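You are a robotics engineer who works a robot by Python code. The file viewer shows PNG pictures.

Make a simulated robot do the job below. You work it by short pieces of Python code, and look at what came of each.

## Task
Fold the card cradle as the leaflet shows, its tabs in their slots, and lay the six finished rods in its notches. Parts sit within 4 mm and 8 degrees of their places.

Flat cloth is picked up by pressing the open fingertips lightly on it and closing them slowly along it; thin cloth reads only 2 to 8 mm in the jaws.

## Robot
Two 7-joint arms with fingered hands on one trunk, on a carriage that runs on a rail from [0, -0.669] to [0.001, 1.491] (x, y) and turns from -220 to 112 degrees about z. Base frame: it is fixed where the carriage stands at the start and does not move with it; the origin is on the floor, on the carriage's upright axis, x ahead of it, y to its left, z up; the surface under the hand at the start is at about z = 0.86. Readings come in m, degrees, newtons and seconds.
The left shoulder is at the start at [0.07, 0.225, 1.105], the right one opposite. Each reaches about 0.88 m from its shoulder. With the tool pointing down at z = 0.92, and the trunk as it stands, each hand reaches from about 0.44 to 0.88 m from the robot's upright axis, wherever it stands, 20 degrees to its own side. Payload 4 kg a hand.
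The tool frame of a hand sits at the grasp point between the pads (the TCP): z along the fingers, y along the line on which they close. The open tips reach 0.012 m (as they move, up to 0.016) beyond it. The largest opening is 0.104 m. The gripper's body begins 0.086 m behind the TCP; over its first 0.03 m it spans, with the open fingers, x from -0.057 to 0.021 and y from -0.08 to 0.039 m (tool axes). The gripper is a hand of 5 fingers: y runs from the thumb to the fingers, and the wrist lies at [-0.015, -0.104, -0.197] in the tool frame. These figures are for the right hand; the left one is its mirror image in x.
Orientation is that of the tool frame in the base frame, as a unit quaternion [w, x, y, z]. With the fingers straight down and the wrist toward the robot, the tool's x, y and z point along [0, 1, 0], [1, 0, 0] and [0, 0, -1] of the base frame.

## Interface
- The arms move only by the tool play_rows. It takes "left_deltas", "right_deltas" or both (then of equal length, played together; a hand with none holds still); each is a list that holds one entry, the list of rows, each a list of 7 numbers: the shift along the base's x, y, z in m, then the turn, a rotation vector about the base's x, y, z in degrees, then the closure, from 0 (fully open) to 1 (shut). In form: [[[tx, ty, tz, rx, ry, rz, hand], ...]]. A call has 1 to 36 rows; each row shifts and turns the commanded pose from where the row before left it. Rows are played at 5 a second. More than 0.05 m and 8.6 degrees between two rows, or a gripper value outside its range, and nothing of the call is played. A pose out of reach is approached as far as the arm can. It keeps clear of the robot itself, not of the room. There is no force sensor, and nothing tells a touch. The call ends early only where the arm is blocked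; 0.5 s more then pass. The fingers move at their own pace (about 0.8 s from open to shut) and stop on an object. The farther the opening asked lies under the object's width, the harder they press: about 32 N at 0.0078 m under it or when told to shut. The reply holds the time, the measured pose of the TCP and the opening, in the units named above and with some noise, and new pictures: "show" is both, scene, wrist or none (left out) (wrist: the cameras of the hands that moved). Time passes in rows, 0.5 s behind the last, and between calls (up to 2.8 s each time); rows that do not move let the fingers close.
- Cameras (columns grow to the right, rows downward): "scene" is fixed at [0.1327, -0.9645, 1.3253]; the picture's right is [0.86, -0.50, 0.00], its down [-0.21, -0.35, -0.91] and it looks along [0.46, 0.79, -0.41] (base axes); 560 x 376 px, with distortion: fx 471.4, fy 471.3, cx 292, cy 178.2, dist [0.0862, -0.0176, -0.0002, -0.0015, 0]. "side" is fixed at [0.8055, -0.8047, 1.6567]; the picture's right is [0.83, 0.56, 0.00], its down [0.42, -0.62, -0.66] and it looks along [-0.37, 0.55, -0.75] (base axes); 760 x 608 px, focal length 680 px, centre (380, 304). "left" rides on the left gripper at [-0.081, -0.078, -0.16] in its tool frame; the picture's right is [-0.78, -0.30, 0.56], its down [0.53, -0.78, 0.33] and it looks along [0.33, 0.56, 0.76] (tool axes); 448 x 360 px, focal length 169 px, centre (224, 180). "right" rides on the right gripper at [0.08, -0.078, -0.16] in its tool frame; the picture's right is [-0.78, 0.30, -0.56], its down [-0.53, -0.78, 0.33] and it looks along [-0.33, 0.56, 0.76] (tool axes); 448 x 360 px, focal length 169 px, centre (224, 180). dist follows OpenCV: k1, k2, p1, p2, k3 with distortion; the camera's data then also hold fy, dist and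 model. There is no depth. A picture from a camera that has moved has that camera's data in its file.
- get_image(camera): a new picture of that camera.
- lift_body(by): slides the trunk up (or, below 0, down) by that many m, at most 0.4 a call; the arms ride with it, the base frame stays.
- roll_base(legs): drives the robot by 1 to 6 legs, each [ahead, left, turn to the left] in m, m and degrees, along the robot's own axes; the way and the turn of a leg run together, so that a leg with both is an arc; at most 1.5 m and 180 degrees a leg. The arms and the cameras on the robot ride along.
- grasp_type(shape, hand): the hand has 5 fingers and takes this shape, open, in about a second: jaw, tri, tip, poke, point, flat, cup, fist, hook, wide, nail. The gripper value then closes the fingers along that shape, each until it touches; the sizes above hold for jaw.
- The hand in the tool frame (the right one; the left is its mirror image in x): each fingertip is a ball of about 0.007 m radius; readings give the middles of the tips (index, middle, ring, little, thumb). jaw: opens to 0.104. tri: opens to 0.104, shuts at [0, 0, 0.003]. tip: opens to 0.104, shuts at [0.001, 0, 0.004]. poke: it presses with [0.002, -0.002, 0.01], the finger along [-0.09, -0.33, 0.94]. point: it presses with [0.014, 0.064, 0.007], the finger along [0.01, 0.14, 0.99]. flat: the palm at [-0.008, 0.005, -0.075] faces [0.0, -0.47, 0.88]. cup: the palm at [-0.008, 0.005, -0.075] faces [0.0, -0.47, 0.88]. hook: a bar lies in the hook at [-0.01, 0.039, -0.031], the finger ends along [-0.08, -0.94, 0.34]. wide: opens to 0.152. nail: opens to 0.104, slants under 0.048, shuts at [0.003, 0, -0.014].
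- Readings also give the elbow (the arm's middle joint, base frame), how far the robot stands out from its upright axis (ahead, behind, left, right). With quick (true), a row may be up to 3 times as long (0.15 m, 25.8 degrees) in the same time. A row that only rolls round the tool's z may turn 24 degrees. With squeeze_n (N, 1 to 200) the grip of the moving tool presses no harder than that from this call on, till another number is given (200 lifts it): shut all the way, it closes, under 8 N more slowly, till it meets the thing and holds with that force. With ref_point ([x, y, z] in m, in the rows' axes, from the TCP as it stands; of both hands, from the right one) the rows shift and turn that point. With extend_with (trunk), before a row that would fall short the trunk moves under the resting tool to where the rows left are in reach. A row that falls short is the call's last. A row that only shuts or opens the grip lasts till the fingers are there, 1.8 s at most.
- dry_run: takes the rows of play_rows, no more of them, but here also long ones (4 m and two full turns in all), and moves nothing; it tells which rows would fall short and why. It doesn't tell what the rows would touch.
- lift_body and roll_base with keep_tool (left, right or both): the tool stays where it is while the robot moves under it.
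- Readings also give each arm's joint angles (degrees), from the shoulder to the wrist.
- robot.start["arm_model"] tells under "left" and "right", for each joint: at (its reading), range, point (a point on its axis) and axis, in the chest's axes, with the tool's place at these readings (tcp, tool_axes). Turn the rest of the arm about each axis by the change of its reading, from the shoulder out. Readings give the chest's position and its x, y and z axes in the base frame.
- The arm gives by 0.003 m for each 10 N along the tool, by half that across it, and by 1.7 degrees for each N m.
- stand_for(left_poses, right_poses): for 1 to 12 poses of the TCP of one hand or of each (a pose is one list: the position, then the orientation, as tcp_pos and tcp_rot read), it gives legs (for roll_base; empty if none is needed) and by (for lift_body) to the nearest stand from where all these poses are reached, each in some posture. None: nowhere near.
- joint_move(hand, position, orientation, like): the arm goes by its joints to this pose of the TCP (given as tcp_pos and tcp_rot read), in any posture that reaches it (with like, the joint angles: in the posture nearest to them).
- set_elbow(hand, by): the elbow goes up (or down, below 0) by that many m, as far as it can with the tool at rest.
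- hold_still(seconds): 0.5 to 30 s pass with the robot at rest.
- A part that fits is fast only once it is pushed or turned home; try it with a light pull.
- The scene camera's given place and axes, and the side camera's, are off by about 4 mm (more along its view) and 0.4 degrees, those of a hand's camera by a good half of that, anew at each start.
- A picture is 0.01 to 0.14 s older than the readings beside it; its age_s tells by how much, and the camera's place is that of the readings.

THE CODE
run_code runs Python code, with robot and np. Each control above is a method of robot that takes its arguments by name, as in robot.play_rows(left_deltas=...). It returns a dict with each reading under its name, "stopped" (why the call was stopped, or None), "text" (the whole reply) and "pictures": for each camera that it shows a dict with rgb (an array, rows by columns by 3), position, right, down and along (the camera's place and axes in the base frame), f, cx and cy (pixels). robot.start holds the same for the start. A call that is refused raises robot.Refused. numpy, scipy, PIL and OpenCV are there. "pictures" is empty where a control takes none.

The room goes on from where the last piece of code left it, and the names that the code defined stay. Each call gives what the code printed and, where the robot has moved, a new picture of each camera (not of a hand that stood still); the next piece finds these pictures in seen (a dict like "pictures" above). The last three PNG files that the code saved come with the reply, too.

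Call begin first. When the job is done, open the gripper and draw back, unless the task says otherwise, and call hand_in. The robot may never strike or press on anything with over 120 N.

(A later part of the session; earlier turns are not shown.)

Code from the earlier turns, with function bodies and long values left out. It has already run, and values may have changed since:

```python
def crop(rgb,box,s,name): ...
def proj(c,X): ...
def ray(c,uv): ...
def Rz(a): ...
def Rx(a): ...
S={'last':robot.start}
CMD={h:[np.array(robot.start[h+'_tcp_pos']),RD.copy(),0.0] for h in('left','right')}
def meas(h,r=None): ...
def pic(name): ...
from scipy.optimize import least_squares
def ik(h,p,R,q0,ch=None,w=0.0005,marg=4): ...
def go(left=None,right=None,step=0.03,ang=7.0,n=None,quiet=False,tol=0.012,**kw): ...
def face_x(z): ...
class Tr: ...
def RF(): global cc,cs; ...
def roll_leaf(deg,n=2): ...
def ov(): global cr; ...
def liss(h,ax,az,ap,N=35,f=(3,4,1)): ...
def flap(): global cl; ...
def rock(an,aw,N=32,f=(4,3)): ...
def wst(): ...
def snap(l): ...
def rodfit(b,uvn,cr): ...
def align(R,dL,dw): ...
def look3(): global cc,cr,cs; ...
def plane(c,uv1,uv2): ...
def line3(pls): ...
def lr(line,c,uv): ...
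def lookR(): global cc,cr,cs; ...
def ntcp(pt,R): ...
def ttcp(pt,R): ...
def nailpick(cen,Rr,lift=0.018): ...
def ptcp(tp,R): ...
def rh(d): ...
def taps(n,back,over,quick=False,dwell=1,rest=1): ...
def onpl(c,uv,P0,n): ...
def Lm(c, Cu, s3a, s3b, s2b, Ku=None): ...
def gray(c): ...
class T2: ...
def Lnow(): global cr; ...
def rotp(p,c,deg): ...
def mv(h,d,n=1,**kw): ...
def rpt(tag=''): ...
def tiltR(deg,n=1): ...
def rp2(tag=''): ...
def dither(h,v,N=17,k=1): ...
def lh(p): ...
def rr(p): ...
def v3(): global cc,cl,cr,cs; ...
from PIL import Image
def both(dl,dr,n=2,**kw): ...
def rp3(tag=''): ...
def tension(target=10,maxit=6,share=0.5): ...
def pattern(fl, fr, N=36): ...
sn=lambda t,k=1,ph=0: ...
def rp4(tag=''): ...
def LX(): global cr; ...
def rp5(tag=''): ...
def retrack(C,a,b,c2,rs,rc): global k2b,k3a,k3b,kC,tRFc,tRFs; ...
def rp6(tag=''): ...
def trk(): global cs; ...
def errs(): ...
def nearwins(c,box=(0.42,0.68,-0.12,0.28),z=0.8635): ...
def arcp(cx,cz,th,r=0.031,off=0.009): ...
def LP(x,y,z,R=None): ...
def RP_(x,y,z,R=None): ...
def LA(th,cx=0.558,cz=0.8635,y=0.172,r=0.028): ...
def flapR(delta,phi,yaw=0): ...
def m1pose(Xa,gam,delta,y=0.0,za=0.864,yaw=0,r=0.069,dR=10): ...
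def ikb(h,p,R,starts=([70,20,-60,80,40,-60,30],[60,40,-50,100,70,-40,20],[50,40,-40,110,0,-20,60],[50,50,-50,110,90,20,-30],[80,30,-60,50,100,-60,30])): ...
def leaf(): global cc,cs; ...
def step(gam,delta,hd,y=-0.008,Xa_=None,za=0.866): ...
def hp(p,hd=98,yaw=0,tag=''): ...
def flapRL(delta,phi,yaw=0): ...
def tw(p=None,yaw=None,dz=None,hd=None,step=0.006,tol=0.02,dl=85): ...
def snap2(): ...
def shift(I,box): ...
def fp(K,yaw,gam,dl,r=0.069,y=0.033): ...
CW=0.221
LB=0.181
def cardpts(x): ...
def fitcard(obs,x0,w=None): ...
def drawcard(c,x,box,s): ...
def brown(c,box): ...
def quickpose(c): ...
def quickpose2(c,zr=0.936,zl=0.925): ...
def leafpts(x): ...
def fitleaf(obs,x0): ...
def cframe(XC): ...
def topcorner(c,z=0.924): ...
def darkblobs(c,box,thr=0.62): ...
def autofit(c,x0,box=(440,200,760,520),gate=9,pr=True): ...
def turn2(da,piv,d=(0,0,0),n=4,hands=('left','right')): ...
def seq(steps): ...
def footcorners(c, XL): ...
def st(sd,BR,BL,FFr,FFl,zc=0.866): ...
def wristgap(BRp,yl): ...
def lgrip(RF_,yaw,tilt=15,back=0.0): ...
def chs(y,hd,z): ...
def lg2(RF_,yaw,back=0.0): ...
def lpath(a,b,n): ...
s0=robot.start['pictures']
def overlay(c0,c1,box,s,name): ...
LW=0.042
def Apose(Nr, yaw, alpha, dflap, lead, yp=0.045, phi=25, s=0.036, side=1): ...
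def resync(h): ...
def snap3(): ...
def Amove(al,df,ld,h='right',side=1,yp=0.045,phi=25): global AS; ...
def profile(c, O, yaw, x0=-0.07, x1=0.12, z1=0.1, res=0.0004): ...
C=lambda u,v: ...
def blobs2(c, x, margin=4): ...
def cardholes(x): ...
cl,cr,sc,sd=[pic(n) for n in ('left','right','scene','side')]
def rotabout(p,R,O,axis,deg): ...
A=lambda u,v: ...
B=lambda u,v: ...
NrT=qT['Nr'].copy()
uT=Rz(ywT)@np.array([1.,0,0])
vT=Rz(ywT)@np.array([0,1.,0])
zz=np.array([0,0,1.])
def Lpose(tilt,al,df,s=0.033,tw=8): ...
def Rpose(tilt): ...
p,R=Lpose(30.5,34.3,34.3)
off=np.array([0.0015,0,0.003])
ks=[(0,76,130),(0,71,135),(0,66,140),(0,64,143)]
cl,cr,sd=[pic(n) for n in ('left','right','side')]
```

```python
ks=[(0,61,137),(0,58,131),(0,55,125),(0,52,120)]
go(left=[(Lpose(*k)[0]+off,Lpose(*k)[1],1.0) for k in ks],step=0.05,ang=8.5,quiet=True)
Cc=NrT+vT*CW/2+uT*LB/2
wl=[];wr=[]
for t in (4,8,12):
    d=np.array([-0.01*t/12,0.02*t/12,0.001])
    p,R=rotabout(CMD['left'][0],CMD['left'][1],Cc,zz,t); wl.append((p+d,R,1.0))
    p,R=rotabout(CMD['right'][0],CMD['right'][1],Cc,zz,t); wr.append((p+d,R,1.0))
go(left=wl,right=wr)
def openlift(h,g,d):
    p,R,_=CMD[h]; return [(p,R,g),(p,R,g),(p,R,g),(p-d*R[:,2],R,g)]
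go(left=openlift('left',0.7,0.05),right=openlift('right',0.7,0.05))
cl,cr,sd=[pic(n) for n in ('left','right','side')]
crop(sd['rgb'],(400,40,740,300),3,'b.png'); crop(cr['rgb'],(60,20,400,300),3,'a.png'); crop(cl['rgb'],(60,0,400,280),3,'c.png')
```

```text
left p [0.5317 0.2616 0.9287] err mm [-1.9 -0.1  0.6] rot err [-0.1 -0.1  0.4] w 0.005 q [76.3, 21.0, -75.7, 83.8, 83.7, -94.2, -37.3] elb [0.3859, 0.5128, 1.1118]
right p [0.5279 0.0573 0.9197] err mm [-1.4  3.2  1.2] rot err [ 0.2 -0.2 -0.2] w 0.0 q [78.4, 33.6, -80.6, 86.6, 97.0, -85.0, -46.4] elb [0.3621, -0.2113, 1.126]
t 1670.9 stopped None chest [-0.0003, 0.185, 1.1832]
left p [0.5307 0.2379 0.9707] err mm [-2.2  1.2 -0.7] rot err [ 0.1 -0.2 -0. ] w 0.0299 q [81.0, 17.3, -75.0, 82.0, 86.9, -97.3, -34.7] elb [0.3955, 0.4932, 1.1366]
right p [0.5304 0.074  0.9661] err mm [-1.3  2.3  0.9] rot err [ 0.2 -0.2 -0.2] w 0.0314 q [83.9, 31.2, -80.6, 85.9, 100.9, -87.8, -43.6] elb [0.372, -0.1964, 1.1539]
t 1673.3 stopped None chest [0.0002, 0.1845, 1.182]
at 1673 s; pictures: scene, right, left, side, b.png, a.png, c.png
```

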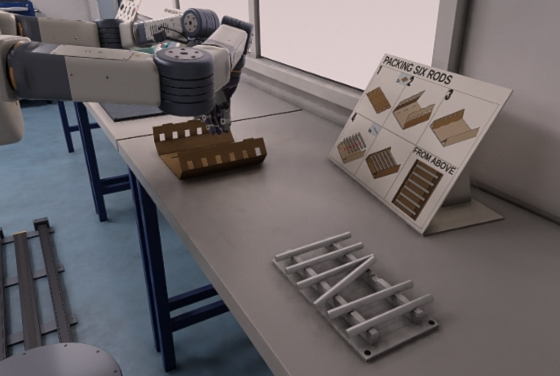

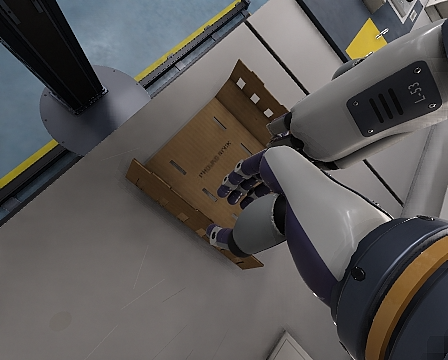

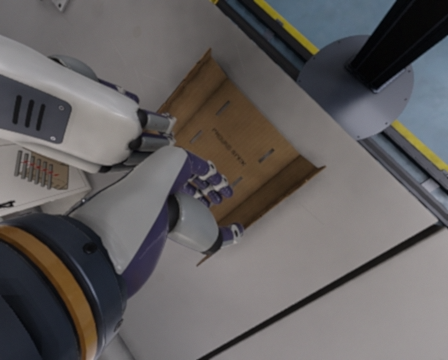

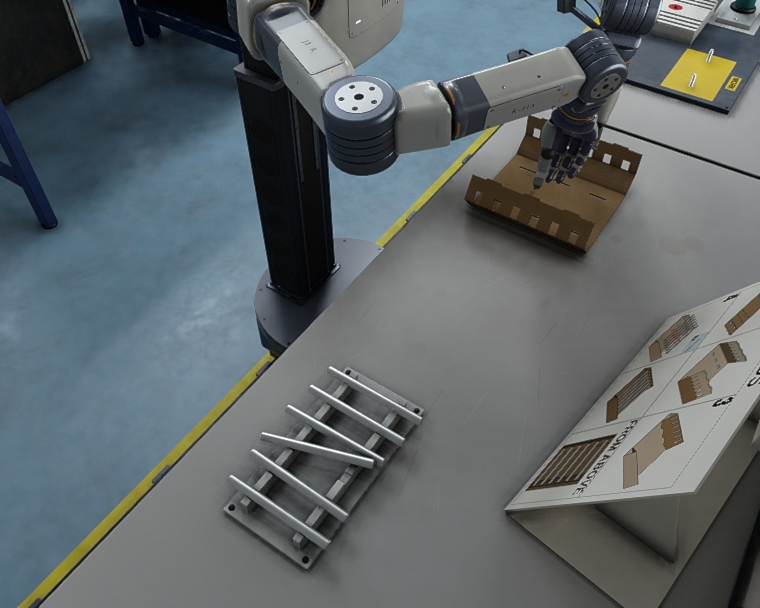

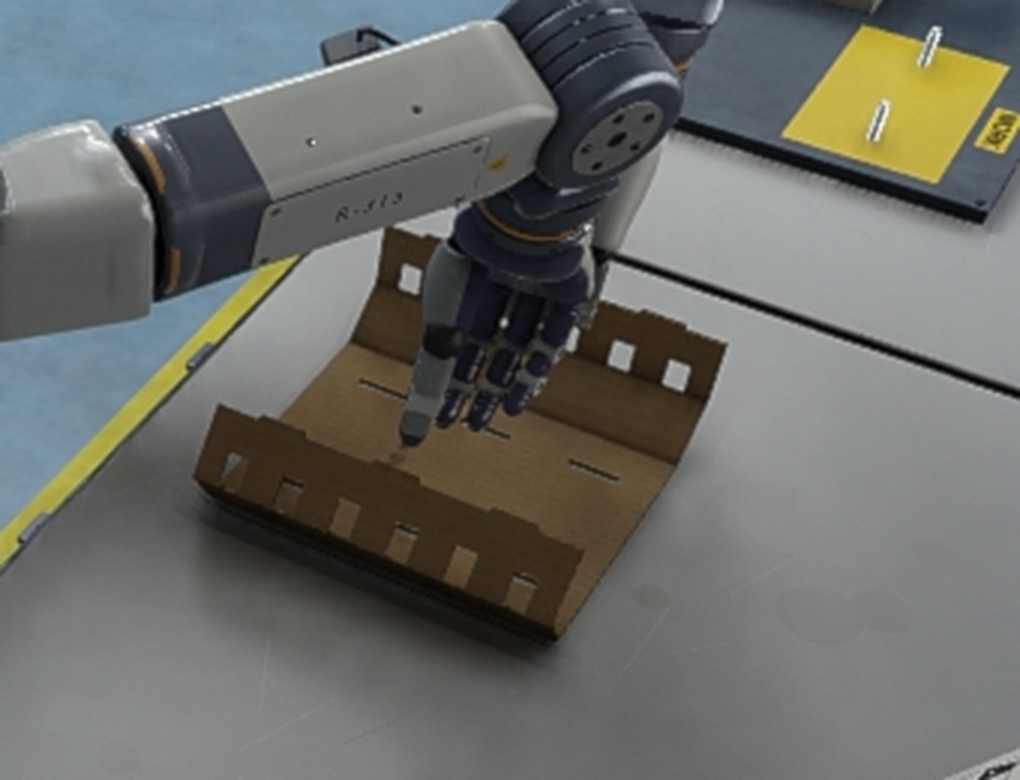

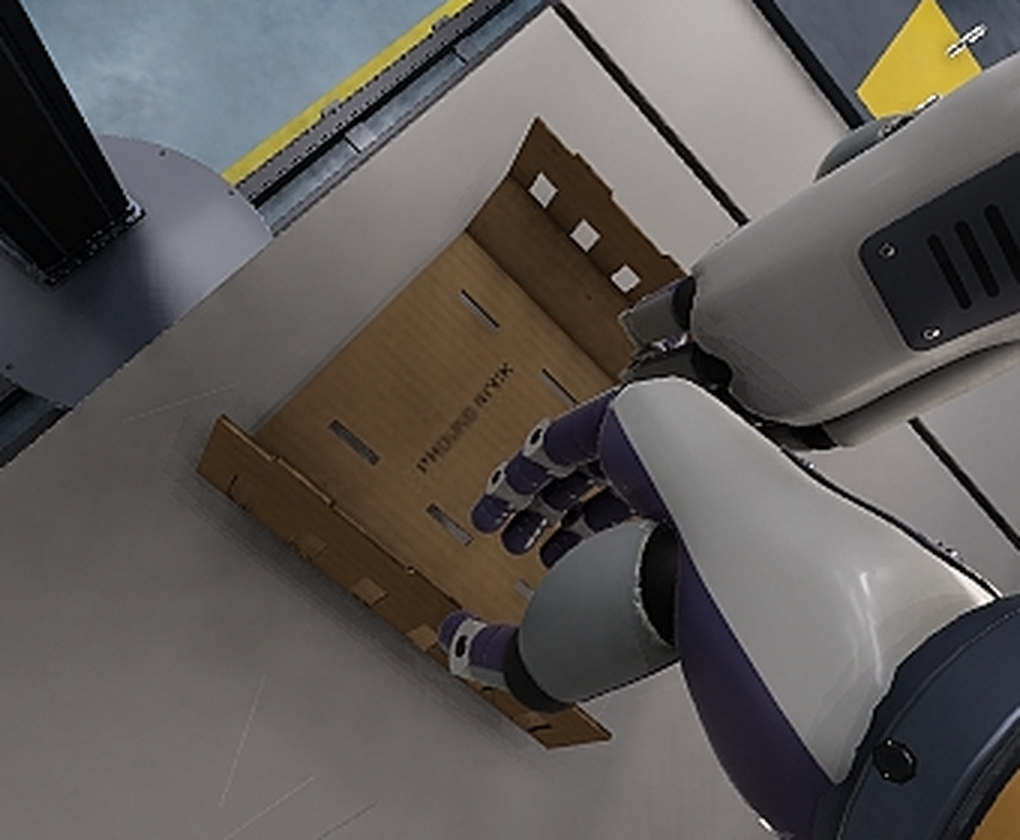

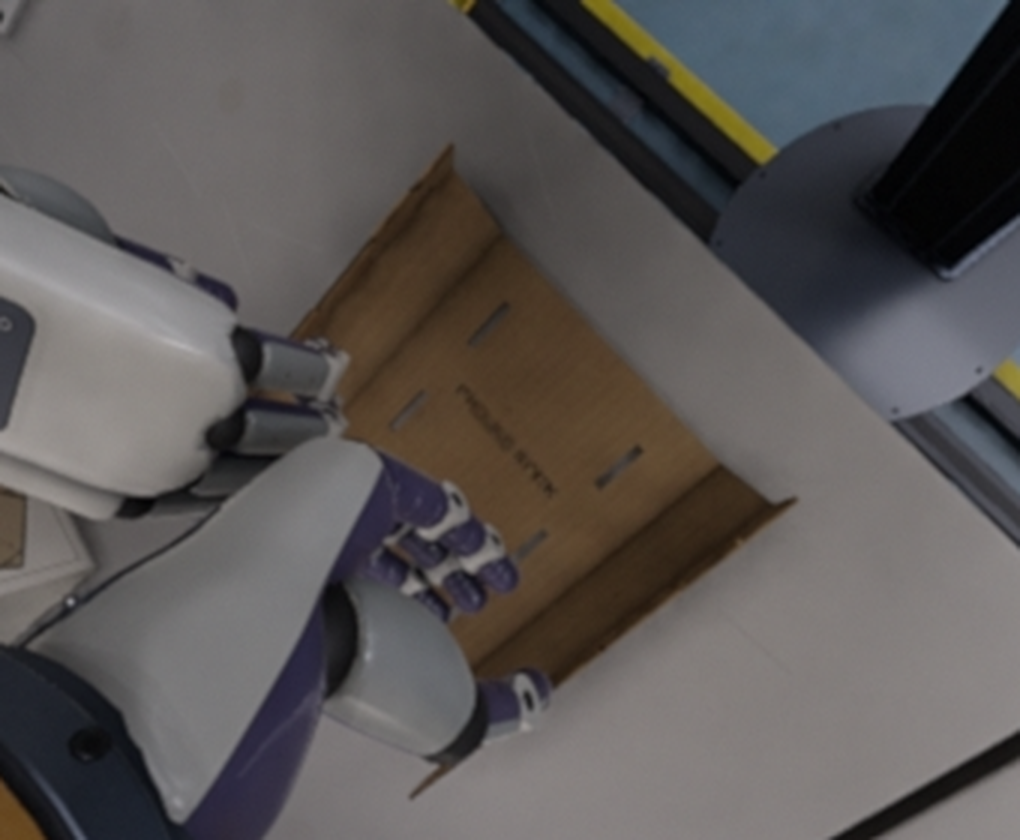

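```python
def CP(x0,y0,s): return lambda u,v:(x0+(u+0.5)/s-0.5,y0+(v+0.5)/s-0.5)
A=CP(400,40,3);B=CP(60,20,3);C=CP(60,0,3)
obs=[(sd,k,A(*uv)) for k,uv in dict(NFl=(219,405),NWl=(194,478),NFr=(584,548),NWr=(557,640),FFr=(726,344),FWr=(710,402),Kr=(676,464),FFl=(387,227),FWl=(379,284),Kl=(351,342)).items()]
obs+=[(cr,k,B(*uv)) for k,uv in dict(NFl=(223,416),NWl=(197,472),NFr=(611,737),NWr=(548,749),FFl=(539,118),FWl=(510,175),Kl=(467,230)).items()]
obs+=[(cl,k,C(*uv)) for k,uv in dict(NFl=(453,144),Nl=(503,233),Kl=(720,463),FFl=(797,499),FFr=(411,797)).items()]
XC=fitcard(obs,[0.63,0.25,0.8625,88,0,0,48,60,50,55],w=[1,1,100,.001,1,1,.001,.001,.001,.001])
print({k:np.round(v,3) for k,v in cardpts(XC).items()})
Image.fromarray(drawcard(cr,XC,(100,40,300,290),4)).save('a.png')
Image.fromarray(drawcard(sd,XC,(440,100,670,280),4.5)).save('b.png')
crop(s0['scene']['rgb'] if 'scene' in s0 else sc['rgb'],(320,50,520,240),5,'c.png')
```

```text
x [0.6376 0.2442 0.8626] [89.7  0.4 -0.5 50.3 71.4 41.3 55.5] res [ 0.3 -0.2 -0.  -0.6  0.6  1.7 -1.5 -4.   0.4  1.3 -0.3  0.1  0.5  0.7
 -0.7 -0.5 -0.6 -1.4 -0.9 -0.6 -1.   0.4 -0.7 -0.1 -1.  -0.3 -0.5 -0.1
 -1.9  1.3 -0.5 -0.7 -1.5  0.4 -1.   1.8 -1.2  0.8  0.6  1.2 -0.1  1.2
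 -1.   2.4]
{'Kr': array([0.638, 0.244, 0.863]), 'Kl': array([0.417, 0.245, 0.864]), 'Nr': array([0.637, 0.063, 0.861]), 'Nl': array([0.416, 0.064, 0.863]), 'NWr': array([0.637, 0.036, 0.893]), 'NWl': array([0.416, 0.037, 0.895]), 'NFr': array([0.637, 0.059, 0.93 ]), 'NFl': array([0.416, 0.06 , 0.932]), 'FWr': array([0.638, 0.275, 0.891]), 'FWl': array([0.417, 0.276, 0.892]), 'FFr': array([0.638, 0.27 , 0.934]), 'FFl': array([0.417, 0.271, 0.935])}
at 1673 s; pictures: a.png, b.png, c.png
```

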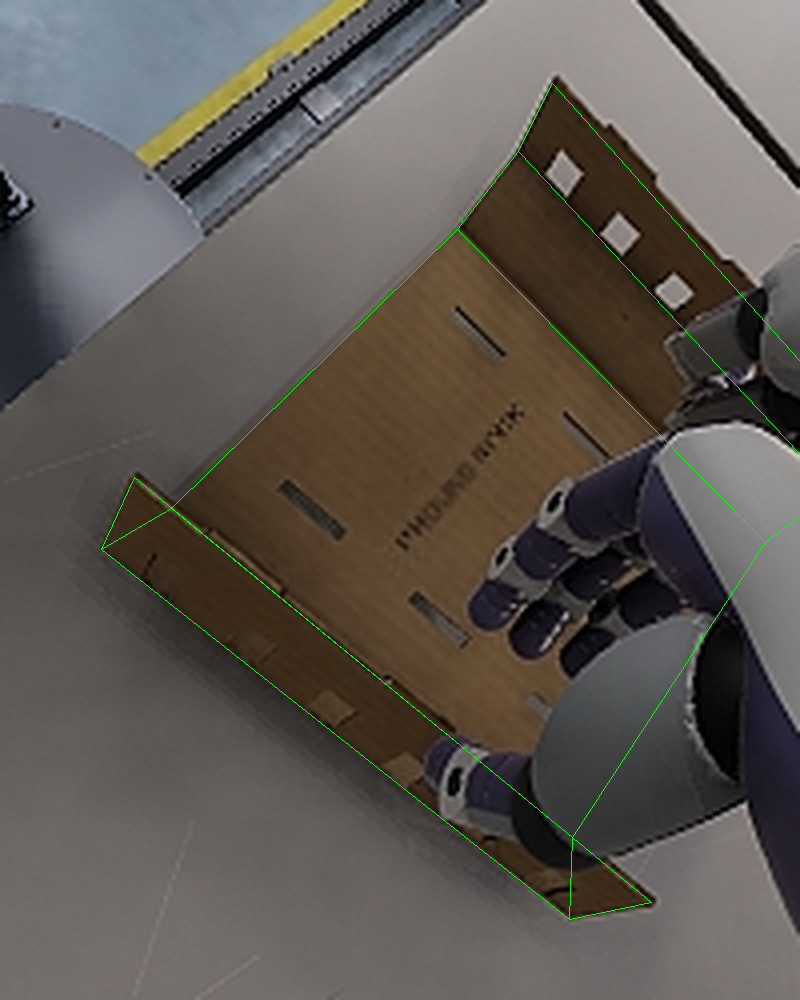

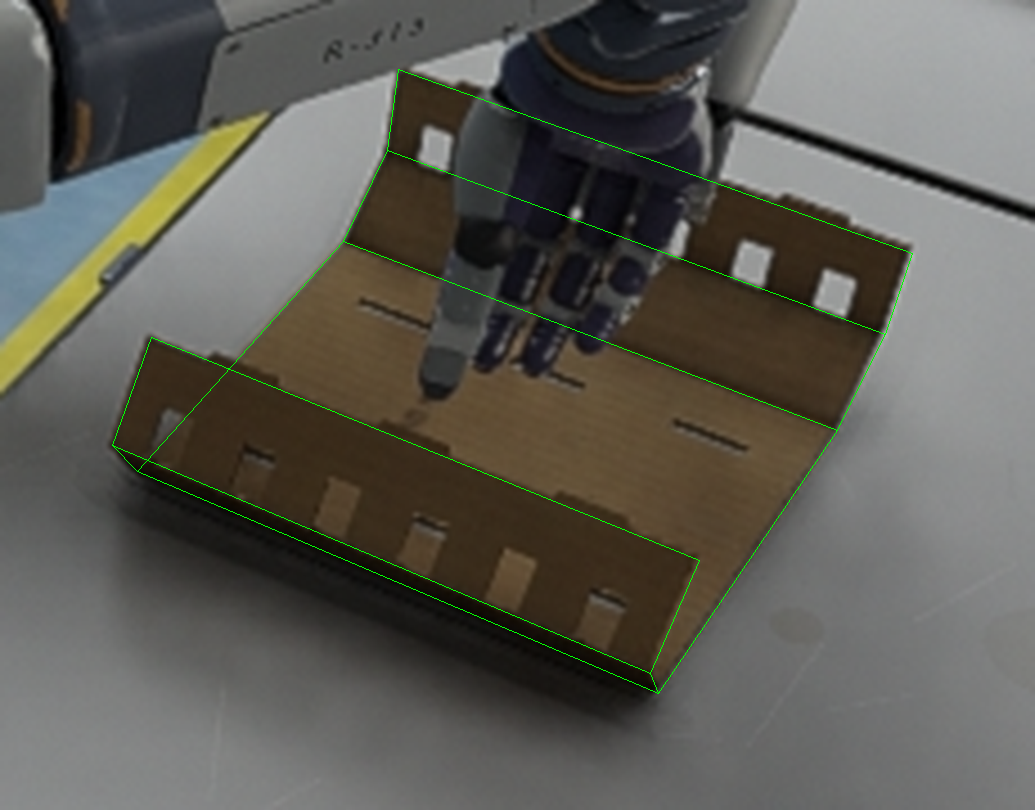

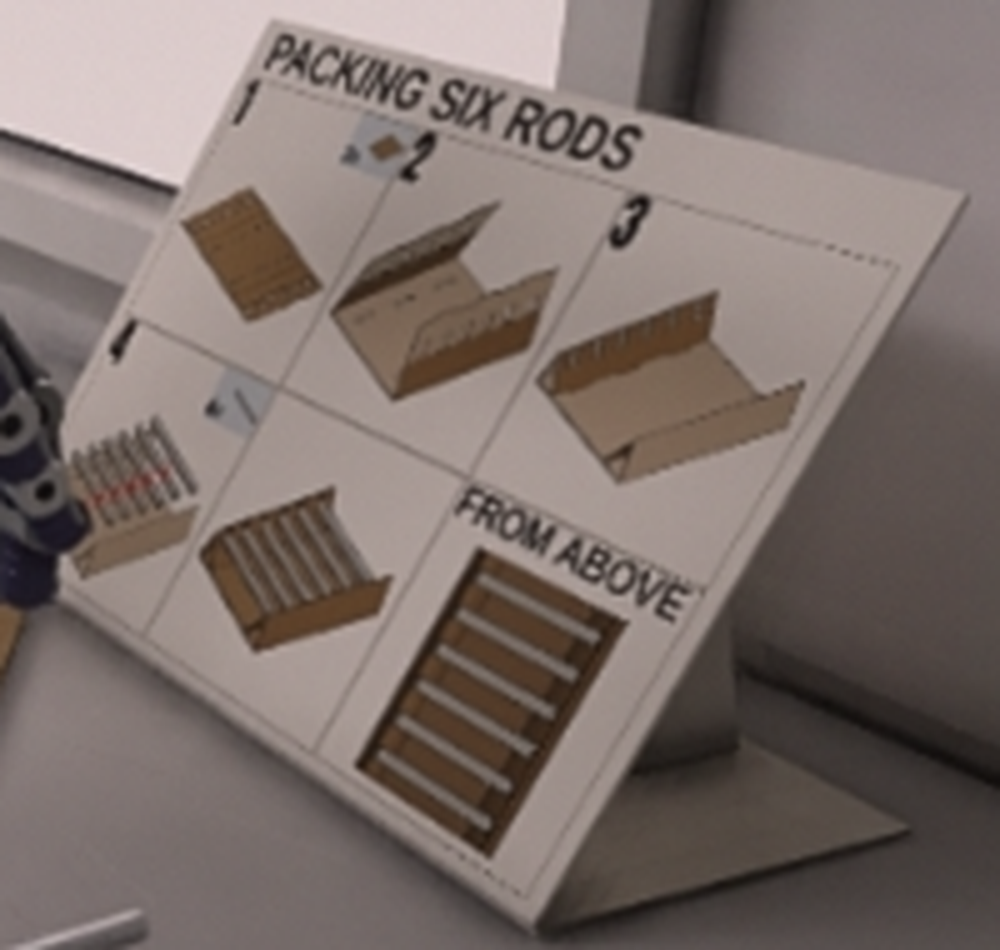

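```python
p,R=meas('right')
def toolpt(c,uv,xt,p,R):
    o=np.array(c['position']); d=ray(c,uv)
    if isinstance(d,tuple): d=d[1]
    ol=R.T@(o-p); dl=R.T@d; t=(xt-ol[0])/dl[0]; return np.round(ol+t*dl,4)
for nm,uv,xt in [('tip',(490,513),0.006),('dip',(497,477),0.013),('pip',(538,437),0.014),('thumbtip',(458,633),0.0),('thumbip',(462,647),0.008)]:
    print(nm,toolpt(cr,B(*uv),xt,p,R))
print(S['last']['right_fingertips'],S['last']['left_fingertips'])
q=cardpts(XC); Nr0=q['Nr'].copy(); Nr0[2]=0.8618; yw=XC[3]; uu=Rz(yw)@np.array([1.,0,0]); vv=Rz(yw)@np.array([0,1.,0])
pa=Nr0+uu*0.132+vv*0.118+zz*0.011
for y_,dl_ in [(0,90),(-30,85),(-45,80),(-45,90),(-60,80)]:
    Ra=Rx(-5)@flapR(dl_,0,y_)[0]
    print(y_,dl_,ik('left',pa,Ra,S['last']['left_joint angles']), 'cam',np.round(pa+Ra@np.array([-0.081,-0.078,-0.16]),3),'knuck',np.round(pa+Ra@np.array([-0.021,0.039,-0.1]),3),'thumb',np.round(pa+Ra@np.array([0,-0.055,-0.085]),3))
print(Nr0)
```

```text
tip [0.006  0.0257 0.0024]
dip [ 0.013   0.0355 -0.0071]
pip [ 0.014   0.0432 -0.0313]
thumbtip [ 0.     -0.0228  0.0054]
thumbip [ 0.008  -0.0336 -0.0169]
[[0.0063, 0.0226, 0.0041], [-0.0113, 0.0228, 0.0038], [-0.0282, 0.0233, 0.0], [-0.0431, 0.0252, -0.0126], [-0.0007, -0.0238, 0.0035]] [[-0.006, 0.0216, 0.0037], [0.0108, 0.0227, 0.0038], [0.0283, 0.0227, 0.0011], [0.0419, 0.0248, -0.0122], [0.0001, -0.0229, 0.0033]]
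0 90 (array([ 45.4,  19.9, -60.3, 111.1,  19. , -93.7,  66.2]), np.float64(0.0), np.float64(0.0), array([0.308, 0.51 , 0.96 ])) cam [0.441 0.129 1.039] knuck [0.558 0.183 0.974] thumb [0.464 0.203 0.957]
-30 85 (array([ 39.7,  27.3, -54.1, 113.6,  29.2, -71.4,  35.5]), np.float64(0.0), np.float64(0.0), array([0.276, 0.552, 0.952])) cam [0.4   0.185 1.027] knuck [0.535 0.172 0.978] thumb [0.466 0.234 0.95 ]
-45 80 (array([ 36.9,  31. , -50.8, 112.3,  40.5, -58.5,  16.1]), np.float64(0.0), np.float64(0.0), array([0.259, 0.572, 0.95 ])) cam [0.388 0.225 1.015] knuck [0.519 0.175 0.98 ] thumb [0.471 0.251 0.942]
-45 90 (array([ 46.4,  29.5, -57.1, 108.1,  46.8, -67.1,  18.9]), np.float64(0.0), np.float64(0.0), array([0.297, 0.563, 0.98 ])) cam [0.407 0.208 1.032] knuck [0.532 0.162 0.976] thumb [0.48  0.242 0.954]
-60 80 (array([ 43.4,  34.6, -55.7, 106.7,  60.8, -51.4,  -4. ]), np.float64(0.0), np.float64(0.0), array([0.276, 0.59 , 0.98 ])) cam [0.397 0.258 1.012] knuck [0.512 0.176 0.98 ] thumb [0.485 0.262 0.941]
[0.63679014 0.06315992 0.8618    ]
at 1673 s; pictures: none, as the robot has not moved
```

```python
def fing(al,th,s,rr=0.0085):
    a_,t=np.radians([al,th]); H=LW*np.array([-np.cos(a_),np.sin(a_)])
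    return H+s*np.array([-np.cos(t),np.sin(t)])+rr*np.array([-np.sin(t),-np.cos(t)])
def thumbp(al,b,rr=0.0085):
    a_=np.radians(al); return b*np.array([-np.cos(a_),np.sin(a_)])+rr*np.array([-np.sin(a_),-np.cos(a_)])
FS=dict(O=Nr0+vv*0.116,yaw=yw,off=np.zeros(3))
def Fpose(F,dl,g):
    R=flapR(dl,0,FS['yaw'])[0]; u=Rz(FS['yaw'])@np.array([1.,0,0])
    P=FS['O']+u*F[0]+zz*F[1]
    return P-R@np.array([0,0.052*(1-g)+0.007,0.004])+FS['off'],R,g
def tips2d(h):
    p,R=meas(h); u=Rz(FS['yaw'])@np.array([1.,0,0])
    T=p+np.array(S['last'][h+'_fingertips'])@R.T-FS['O']
    return np.round(np.c_[T@u,T[:,2]]*1000,1).tolist()
F0=fing(50,121,0.037)
print(F0)
Ra=Rx(-7)@flapR(88,0,-30)[0]; pa=Nr0+uu*0.138+vv*0.118+zz*0.012
pr,Rr,_=Fpose(F0+[-0.015,0.01],64,0.68)
go(right=[(CMD['right'][0]+[0,-0.04,0.015],flapR(95,0,95)[0],0.68),(pr+[0,-0.01,0.03],Rr,0.68),(pr,Rr,0.68)],left=[(CMD['left'][0]+[0,0.0,0.02],flapR(105,0,-80)[0],0.9),(pa+[0,0.01,0.10],flapR(92,0,-55)[0],0.9),(pa+[0,0,0.08],Ra,0.9)])
go(left=(pa+[0,0,0.012],Ra,0.9))
print(tips2d('right'),tips2d('left'))
cl,cr,sd=[pic(n) for n in ('left','right','side')]
Image.fromarray(drawcard(sd,XC,(420,80,700,300),3.5)).save('b.png'); Image.fromarray(drawcard(cr,XC,(60,20,400,300),3)).save('a.png'); Image.fromarray(drawcard(cl,XC,(0,0,448,360),2.3)).save('c.png')
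```

```text
[-0.01522659  0.06826688]
left p [0.5172 0.2019 0.9529] err mm [-2.2  0.2 -0.9] rot err [-0.2  0.1  0.3] w 0.0096 q [61.8, 34.0, -65.6, 116.9, 45.7, -72.5, 47.9] elb [0.3304, 0.5868, 1.051]
right p [0.5194 0.0122 0.9343] err mm [-1.2  1.7  1. ] rot err [-0.1 -0.1 -0.4] w 0.033 q [55.1, 56.0, -60.3, 90.8, 130.7, -62.9, -75.2] elb [0.2421, -0.3103, 1.0734]
t 1676.3 stopped None chest [0.0001, 0.1843, 1.1822]
left p [0.5182 0.2013 0.8844] err mm [-1.2 -0.4 -1.4] rot err [-0.1 -0.   0.3] w 0.0096 q [54.5, 34.2, -68.8, 113.7, 38.0, -65.5, 47.0] elb [0.3072, 0.5894, 1.0189]
t 1677.4 stopped None chest [0.0002, 0.1844, 1.1822]
[[-27.9, 79.4], [-28.5, 80.0], [-30.4, 83.3], [-33.6, 95.5], [-72.3, 59.1]] [[126.2, 21.2], [141.3, 18.4], [156.1, 21.1], [168.4, 31.2], [143.5, 18.0]]
at 1677 s; pictures: scene, right, left, side, b.png, a.png, c.png
```

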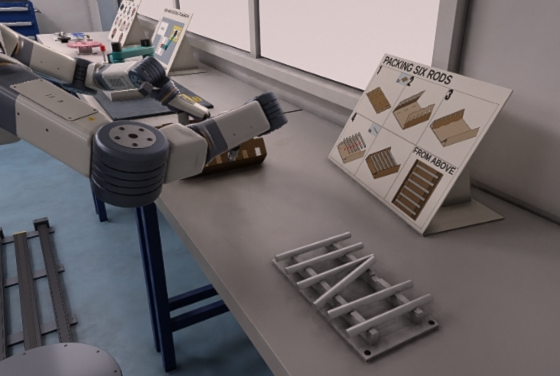

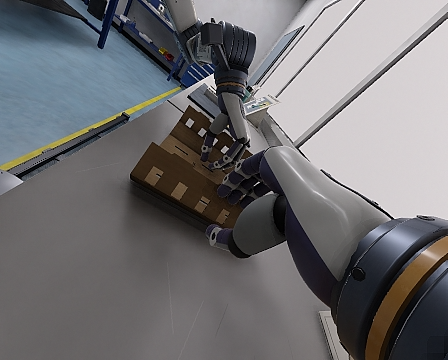

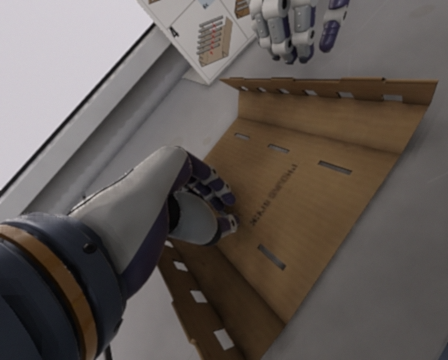

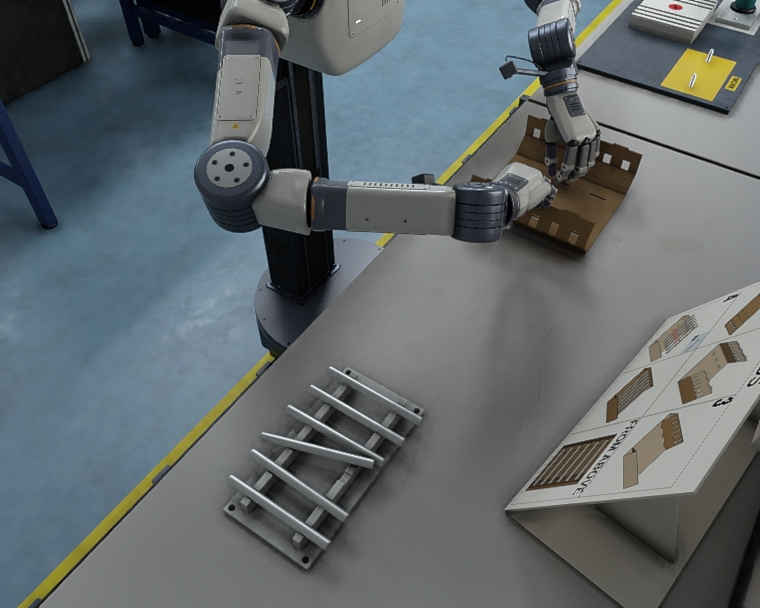

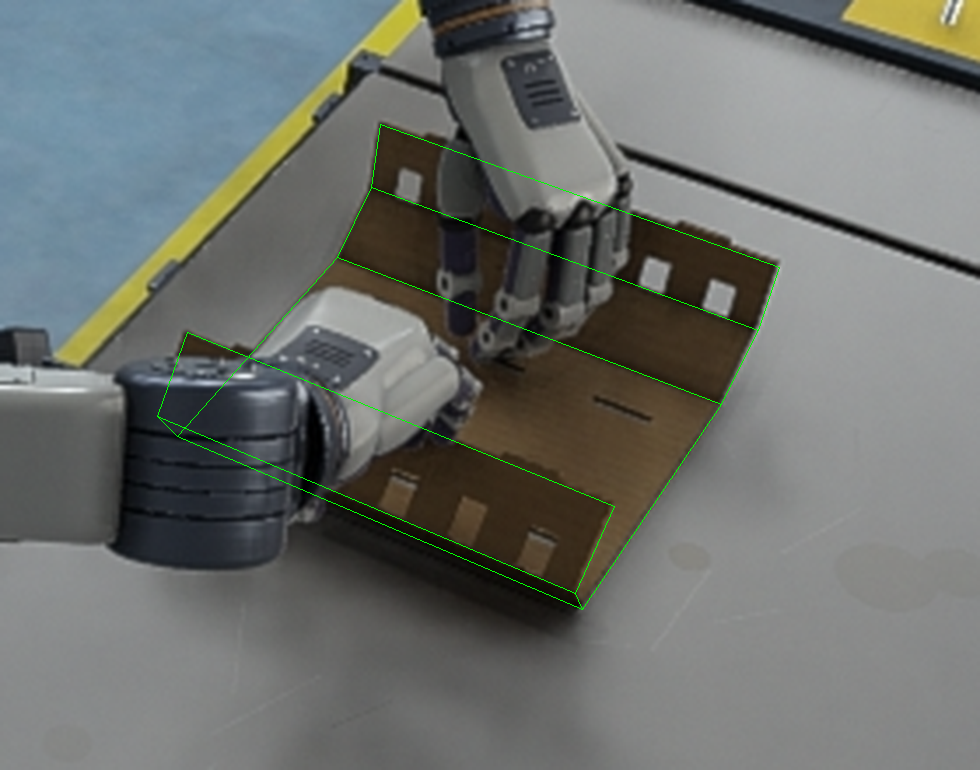

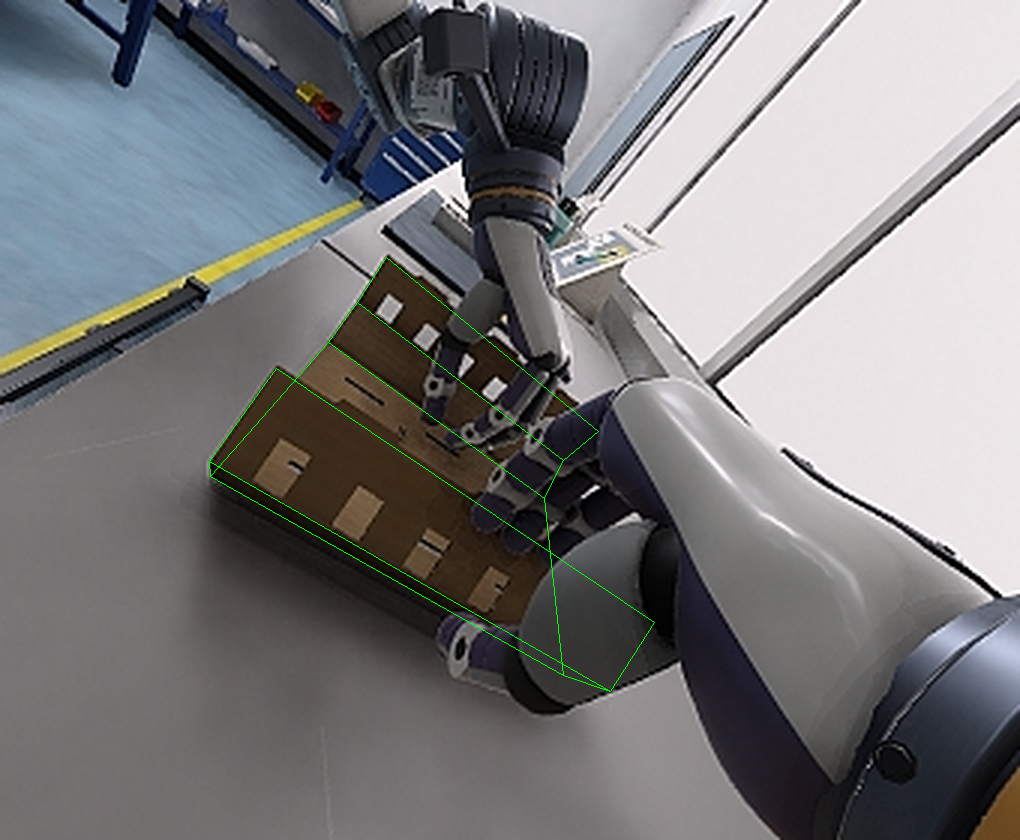

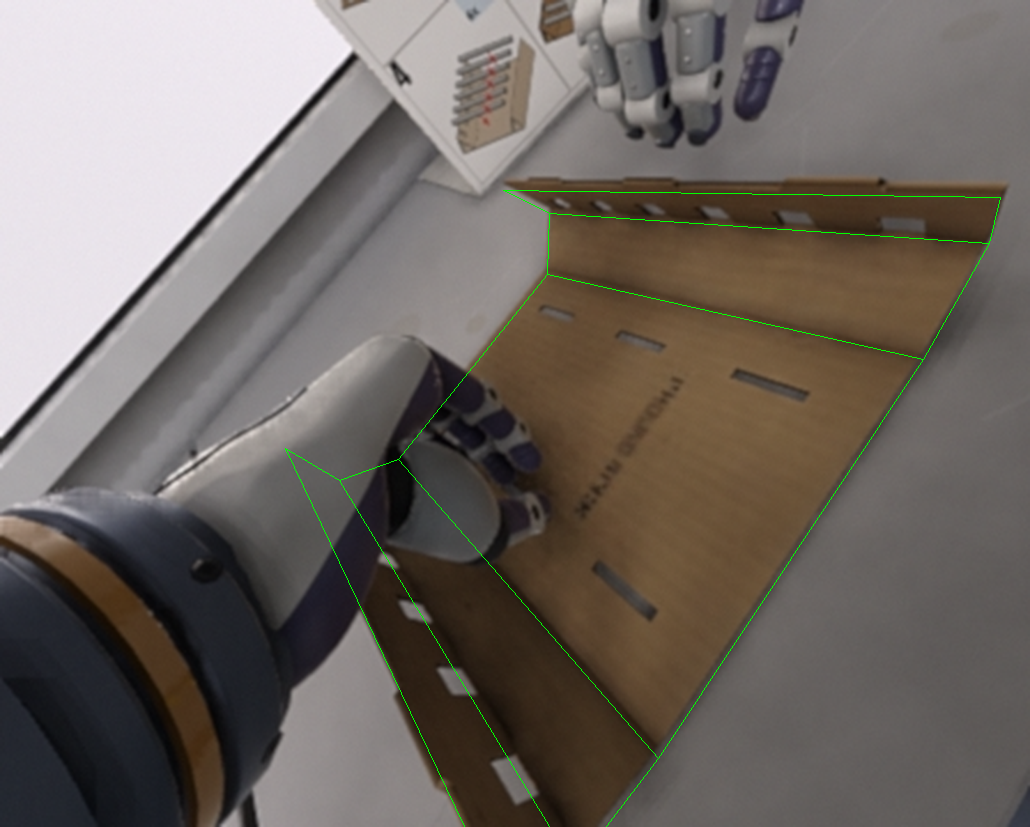

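```python
for d in (0.008,0.003,0.003):
    mv('left',[0,0,-d],n=2); print(errs(),tips2d('left'))
```

```text
[array([-3.8,  0. , -0.3]), array([-1.2,  1.8,  1.1])] [[126.6, 14.3], [141.7, 11.5], [156.5, 14.2], [168.8, 24.3], [143.8, 11.1]]
[array([-2.7, -0.1,  1.8]), array([-2.1,  3.8,  1.9])] [[126.5, 13.4], [141.6, 10.6], [156.4, 13.3], [168.7, 23.4], [143.8, 10.2]]
[array([-2.9, -0.2,  4.3]), array([-2.5,  3.9,  2.1])] [[126.4, 12.9], [141.5, 10.2], [156.3, 12.9], [168.5, 23.0], [143.7, 9.6]]
at 1680 s; pictures: scene, left, side
```

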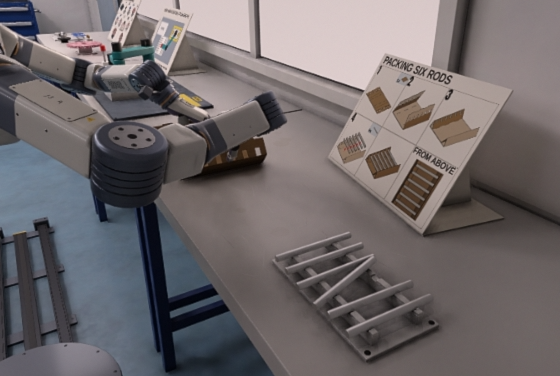

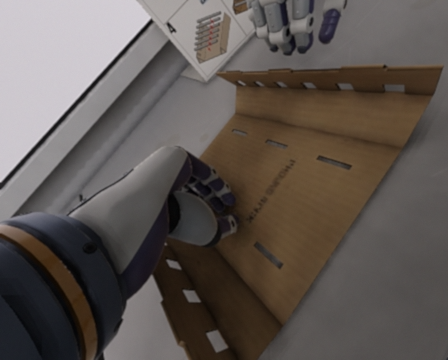

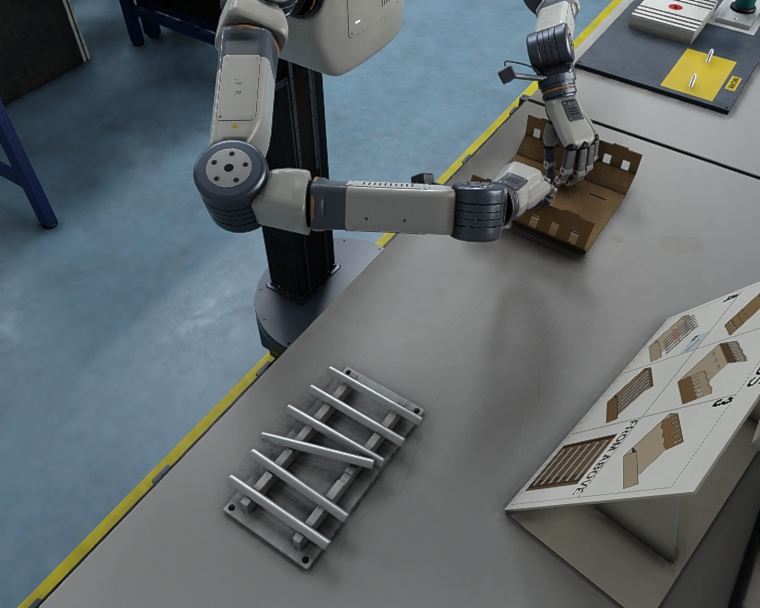

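```python
FS['O'][2]=0.8628; FS['off']=np.array([0.002,-0.002,-0.0012])
def look(al,th,side='n'):
    global cl,cr,sd
    cl,cr,sd=[pic(n) for n in ('left','right','side')]
    x=np.array(XC); 
    if side=='n': x[6]=al;x[7]=th-al
    else: x[8]=al;x[9]=th-al
    Image.fromarray(drawcard(sd,x,(450,110,660,270),5)).save('b.png')
    ca,cb=(cl,cr) if side=='n' else (cr,cl)
    Image.fromarray(drawcard(cb,x,(100,60,300,260),4.5)).save('a.png')
    Image.fromarray(drawcard(ca,x,(188,20,448,220) if side=='n' else (0,20,260,220),4)).save('c.png')
go(right=[Fpose(fing(*k),64,0.68) for k in [(50,121,.036),(58,129,.036),(65,136,.036),(73,143,.035),(80,150,.035)]],step=0.006)
print(tips2d('right'),fing(80,150,.035))
look(80,150)
```

```text
right p [0.5204 0.0582 0.923 ] err mm [-2.4  0.7  1.9] rot err [ 0.1 -0.3 -0.4] w 0.033 q [55.0, 51.2, -61.7, 91.9, 126.4, -58.5, -71.4] elb [0.265, -0.291, 1.0597]
t 1683.3 stopped None chest [-0.0, 0.1863, 1.1813]
[[18.2, 66.7], [16.4, 67.1], [15.6, 70.8], [12.3, 83.0], [-26.2, 46.3]] [0.01876767 0.06622314]
at 1683 s; pictures: scene, right, side, b.png, a.png, c.png
```

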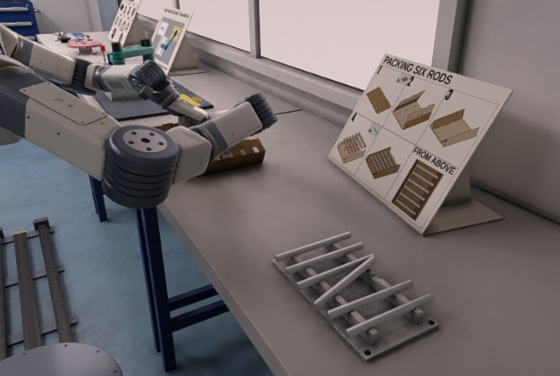

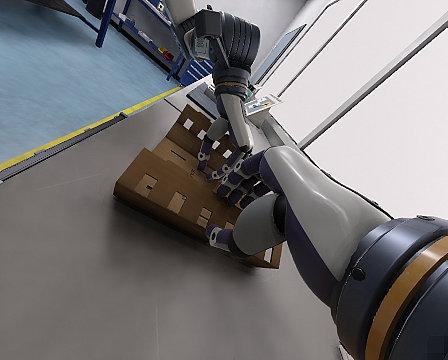

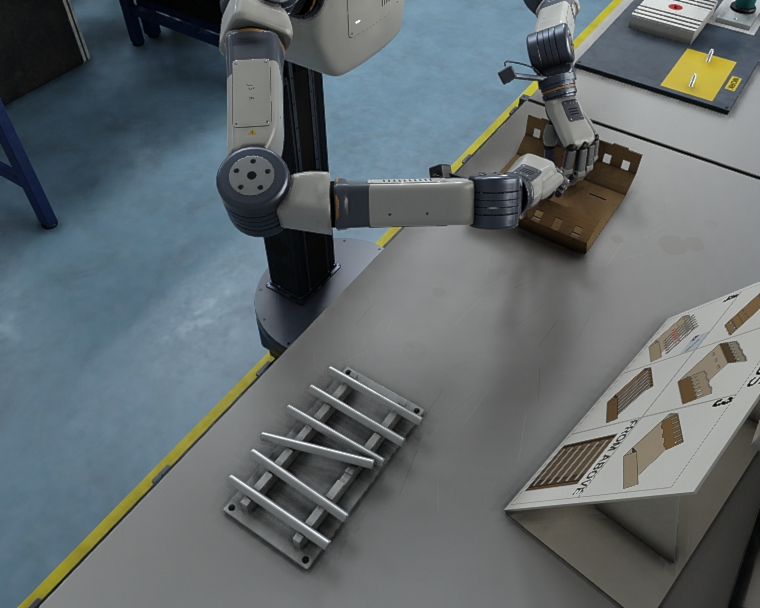

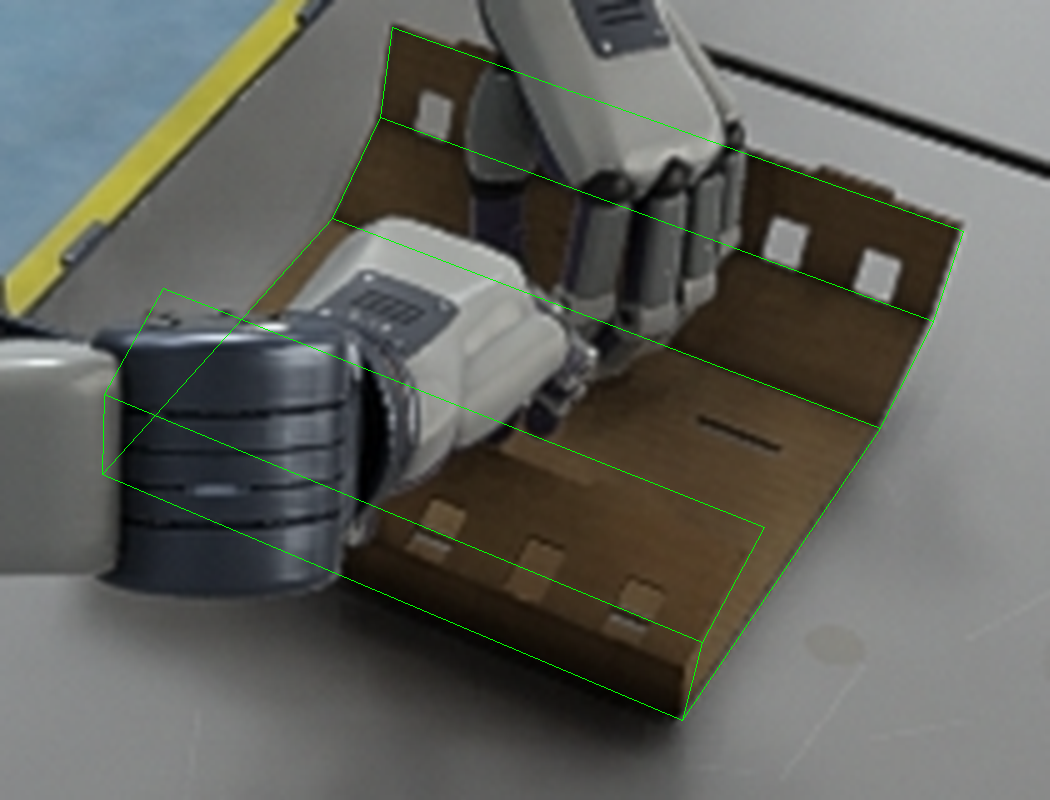

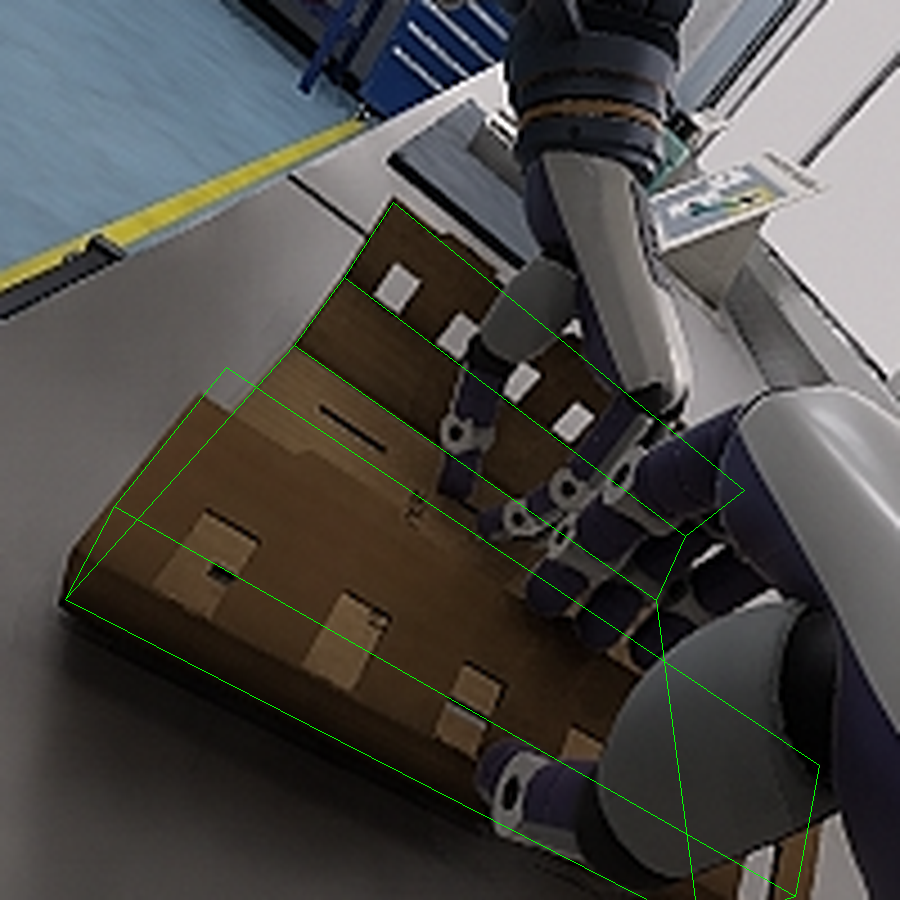

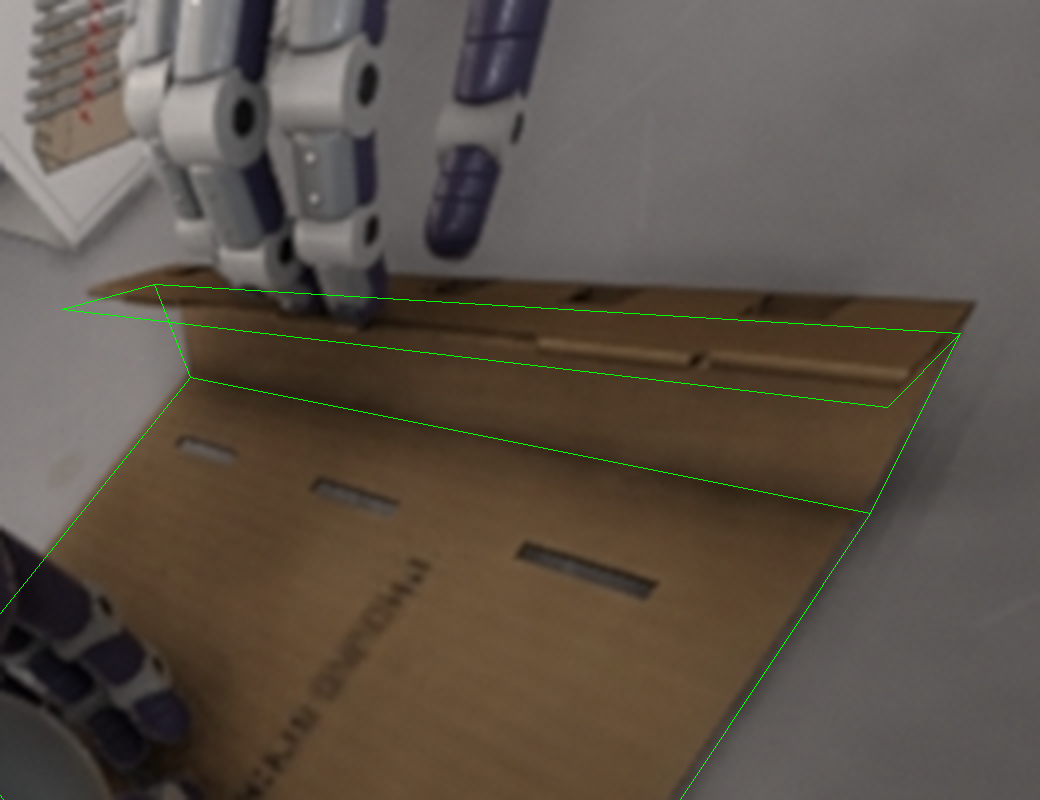

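```python
def fit2(obs,side='n',x0=(80,150),free=False):
    def mk(v):
        x=np.array(XC)
        i=6 if side=='n' else 8
        x[i]=v[0]; x[i+1]=v[1]-v[0]
        return x
    f=lambda v:np.concatenate([proj(c,cardpts(mk(v))[k])-np.array(uv) for c,k,uv in obs])
    s=least_squares(f,x0); print('al,th',np.round(s.x,1),'res',np.round(s.fun,1)); return s.x
CL=CP(188,20,4); CS=CP(450,110,5); CR=CP(100,60,4.5)
v=fit2([(cl,'NWl',CL(975,305)),(cl,'NFl',CL(910,377)),(cl,'NFr',CL(88,290)),(cl,'NWr',CL(180,266)),(sd,'NWr',CS(686,668)),(cr,'NFl',CR(205,397)),(cr,'NWl',CR(74,552))])
def rel(F,al,th):
    a_,t=np.radians([al,th]); H=LW*np.array([-np.cos(a_),np.sin(a_)]); d=np.array(F)/1000-H
    return np.round([d@np.array([-np.cos(t),np.sin(t)])*1000,d@np.array([-np.sin(t),-np.cos(t)])*1000],1)
print([rel(F,*v) for F in tips2d('right')])
```

```text
al,th [ 63.7 151.5] res [ 2.1 -0.7  0.9 -0.5 -0.3  1.8 -1.2  1.1 -0.2  0.5 -1.3  0.3  0.9 -1.3]
[array([46.2,  8. ]), array([44.8,  9.2]), array([45.9, 12.8]), array([48.8, 25.1]), array([-2.5, 11.2])]
at 1683 s; pictures: none, as the robot has not moved
```

```python
def Tpose(T,dl,g):
    R=flapR(dl,0,FS['yaw'])[0]; u=Rz(FS['yaw'])@np.array([1.,0,0])
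    P=FS['O']+u*T[0]+zz*T[1]
    return P-R@np.array([0,-0.052*(1-g)-0.0078,0.003])+FS['off'],R,g
FS['off']=np.array([0.002,-0.001,-0.0018])
go(right=[Tpose((-0.034,0.043),62,0.68),Tpose((-0.034,0.034),58,0.68),Tpose((-0.029,0.027),55,0.68),Tpose(thumbp(66,0.032),55,0.68),Tpose(thumbp(78,0.032),56,0.68),Tpose(thumbp(88,0.032),58,0.68)],step=0.005,ang=3)
print(tips2d('right'),errs())
look(85,168)
```

```text
right p [0.5203 0.0735 0.9089] err mm [-2.5  1.3  0.7] rot err [-0.2 -0.  -0.1] w 0.0334 q [50.8, 49.1, -60.2, 89.4, 131.4, -57.1, -78.0] elb [0.2606, -0.2847, 1.0417]
t 1686.3 stopped None chest [0.0002, 0.1858, 1.1816]
[[32.7, 55.0], [32.5, 55.1], [29.9, 58.6], [25.5, 70.4], [-11.3, 29.5]] [array([-1.4, -0.1,  4.6]), array([-2.5,  1.3,  0.7])]
at 1686 s; pictures: scene, right, side, b.png, a.png, c.png
```

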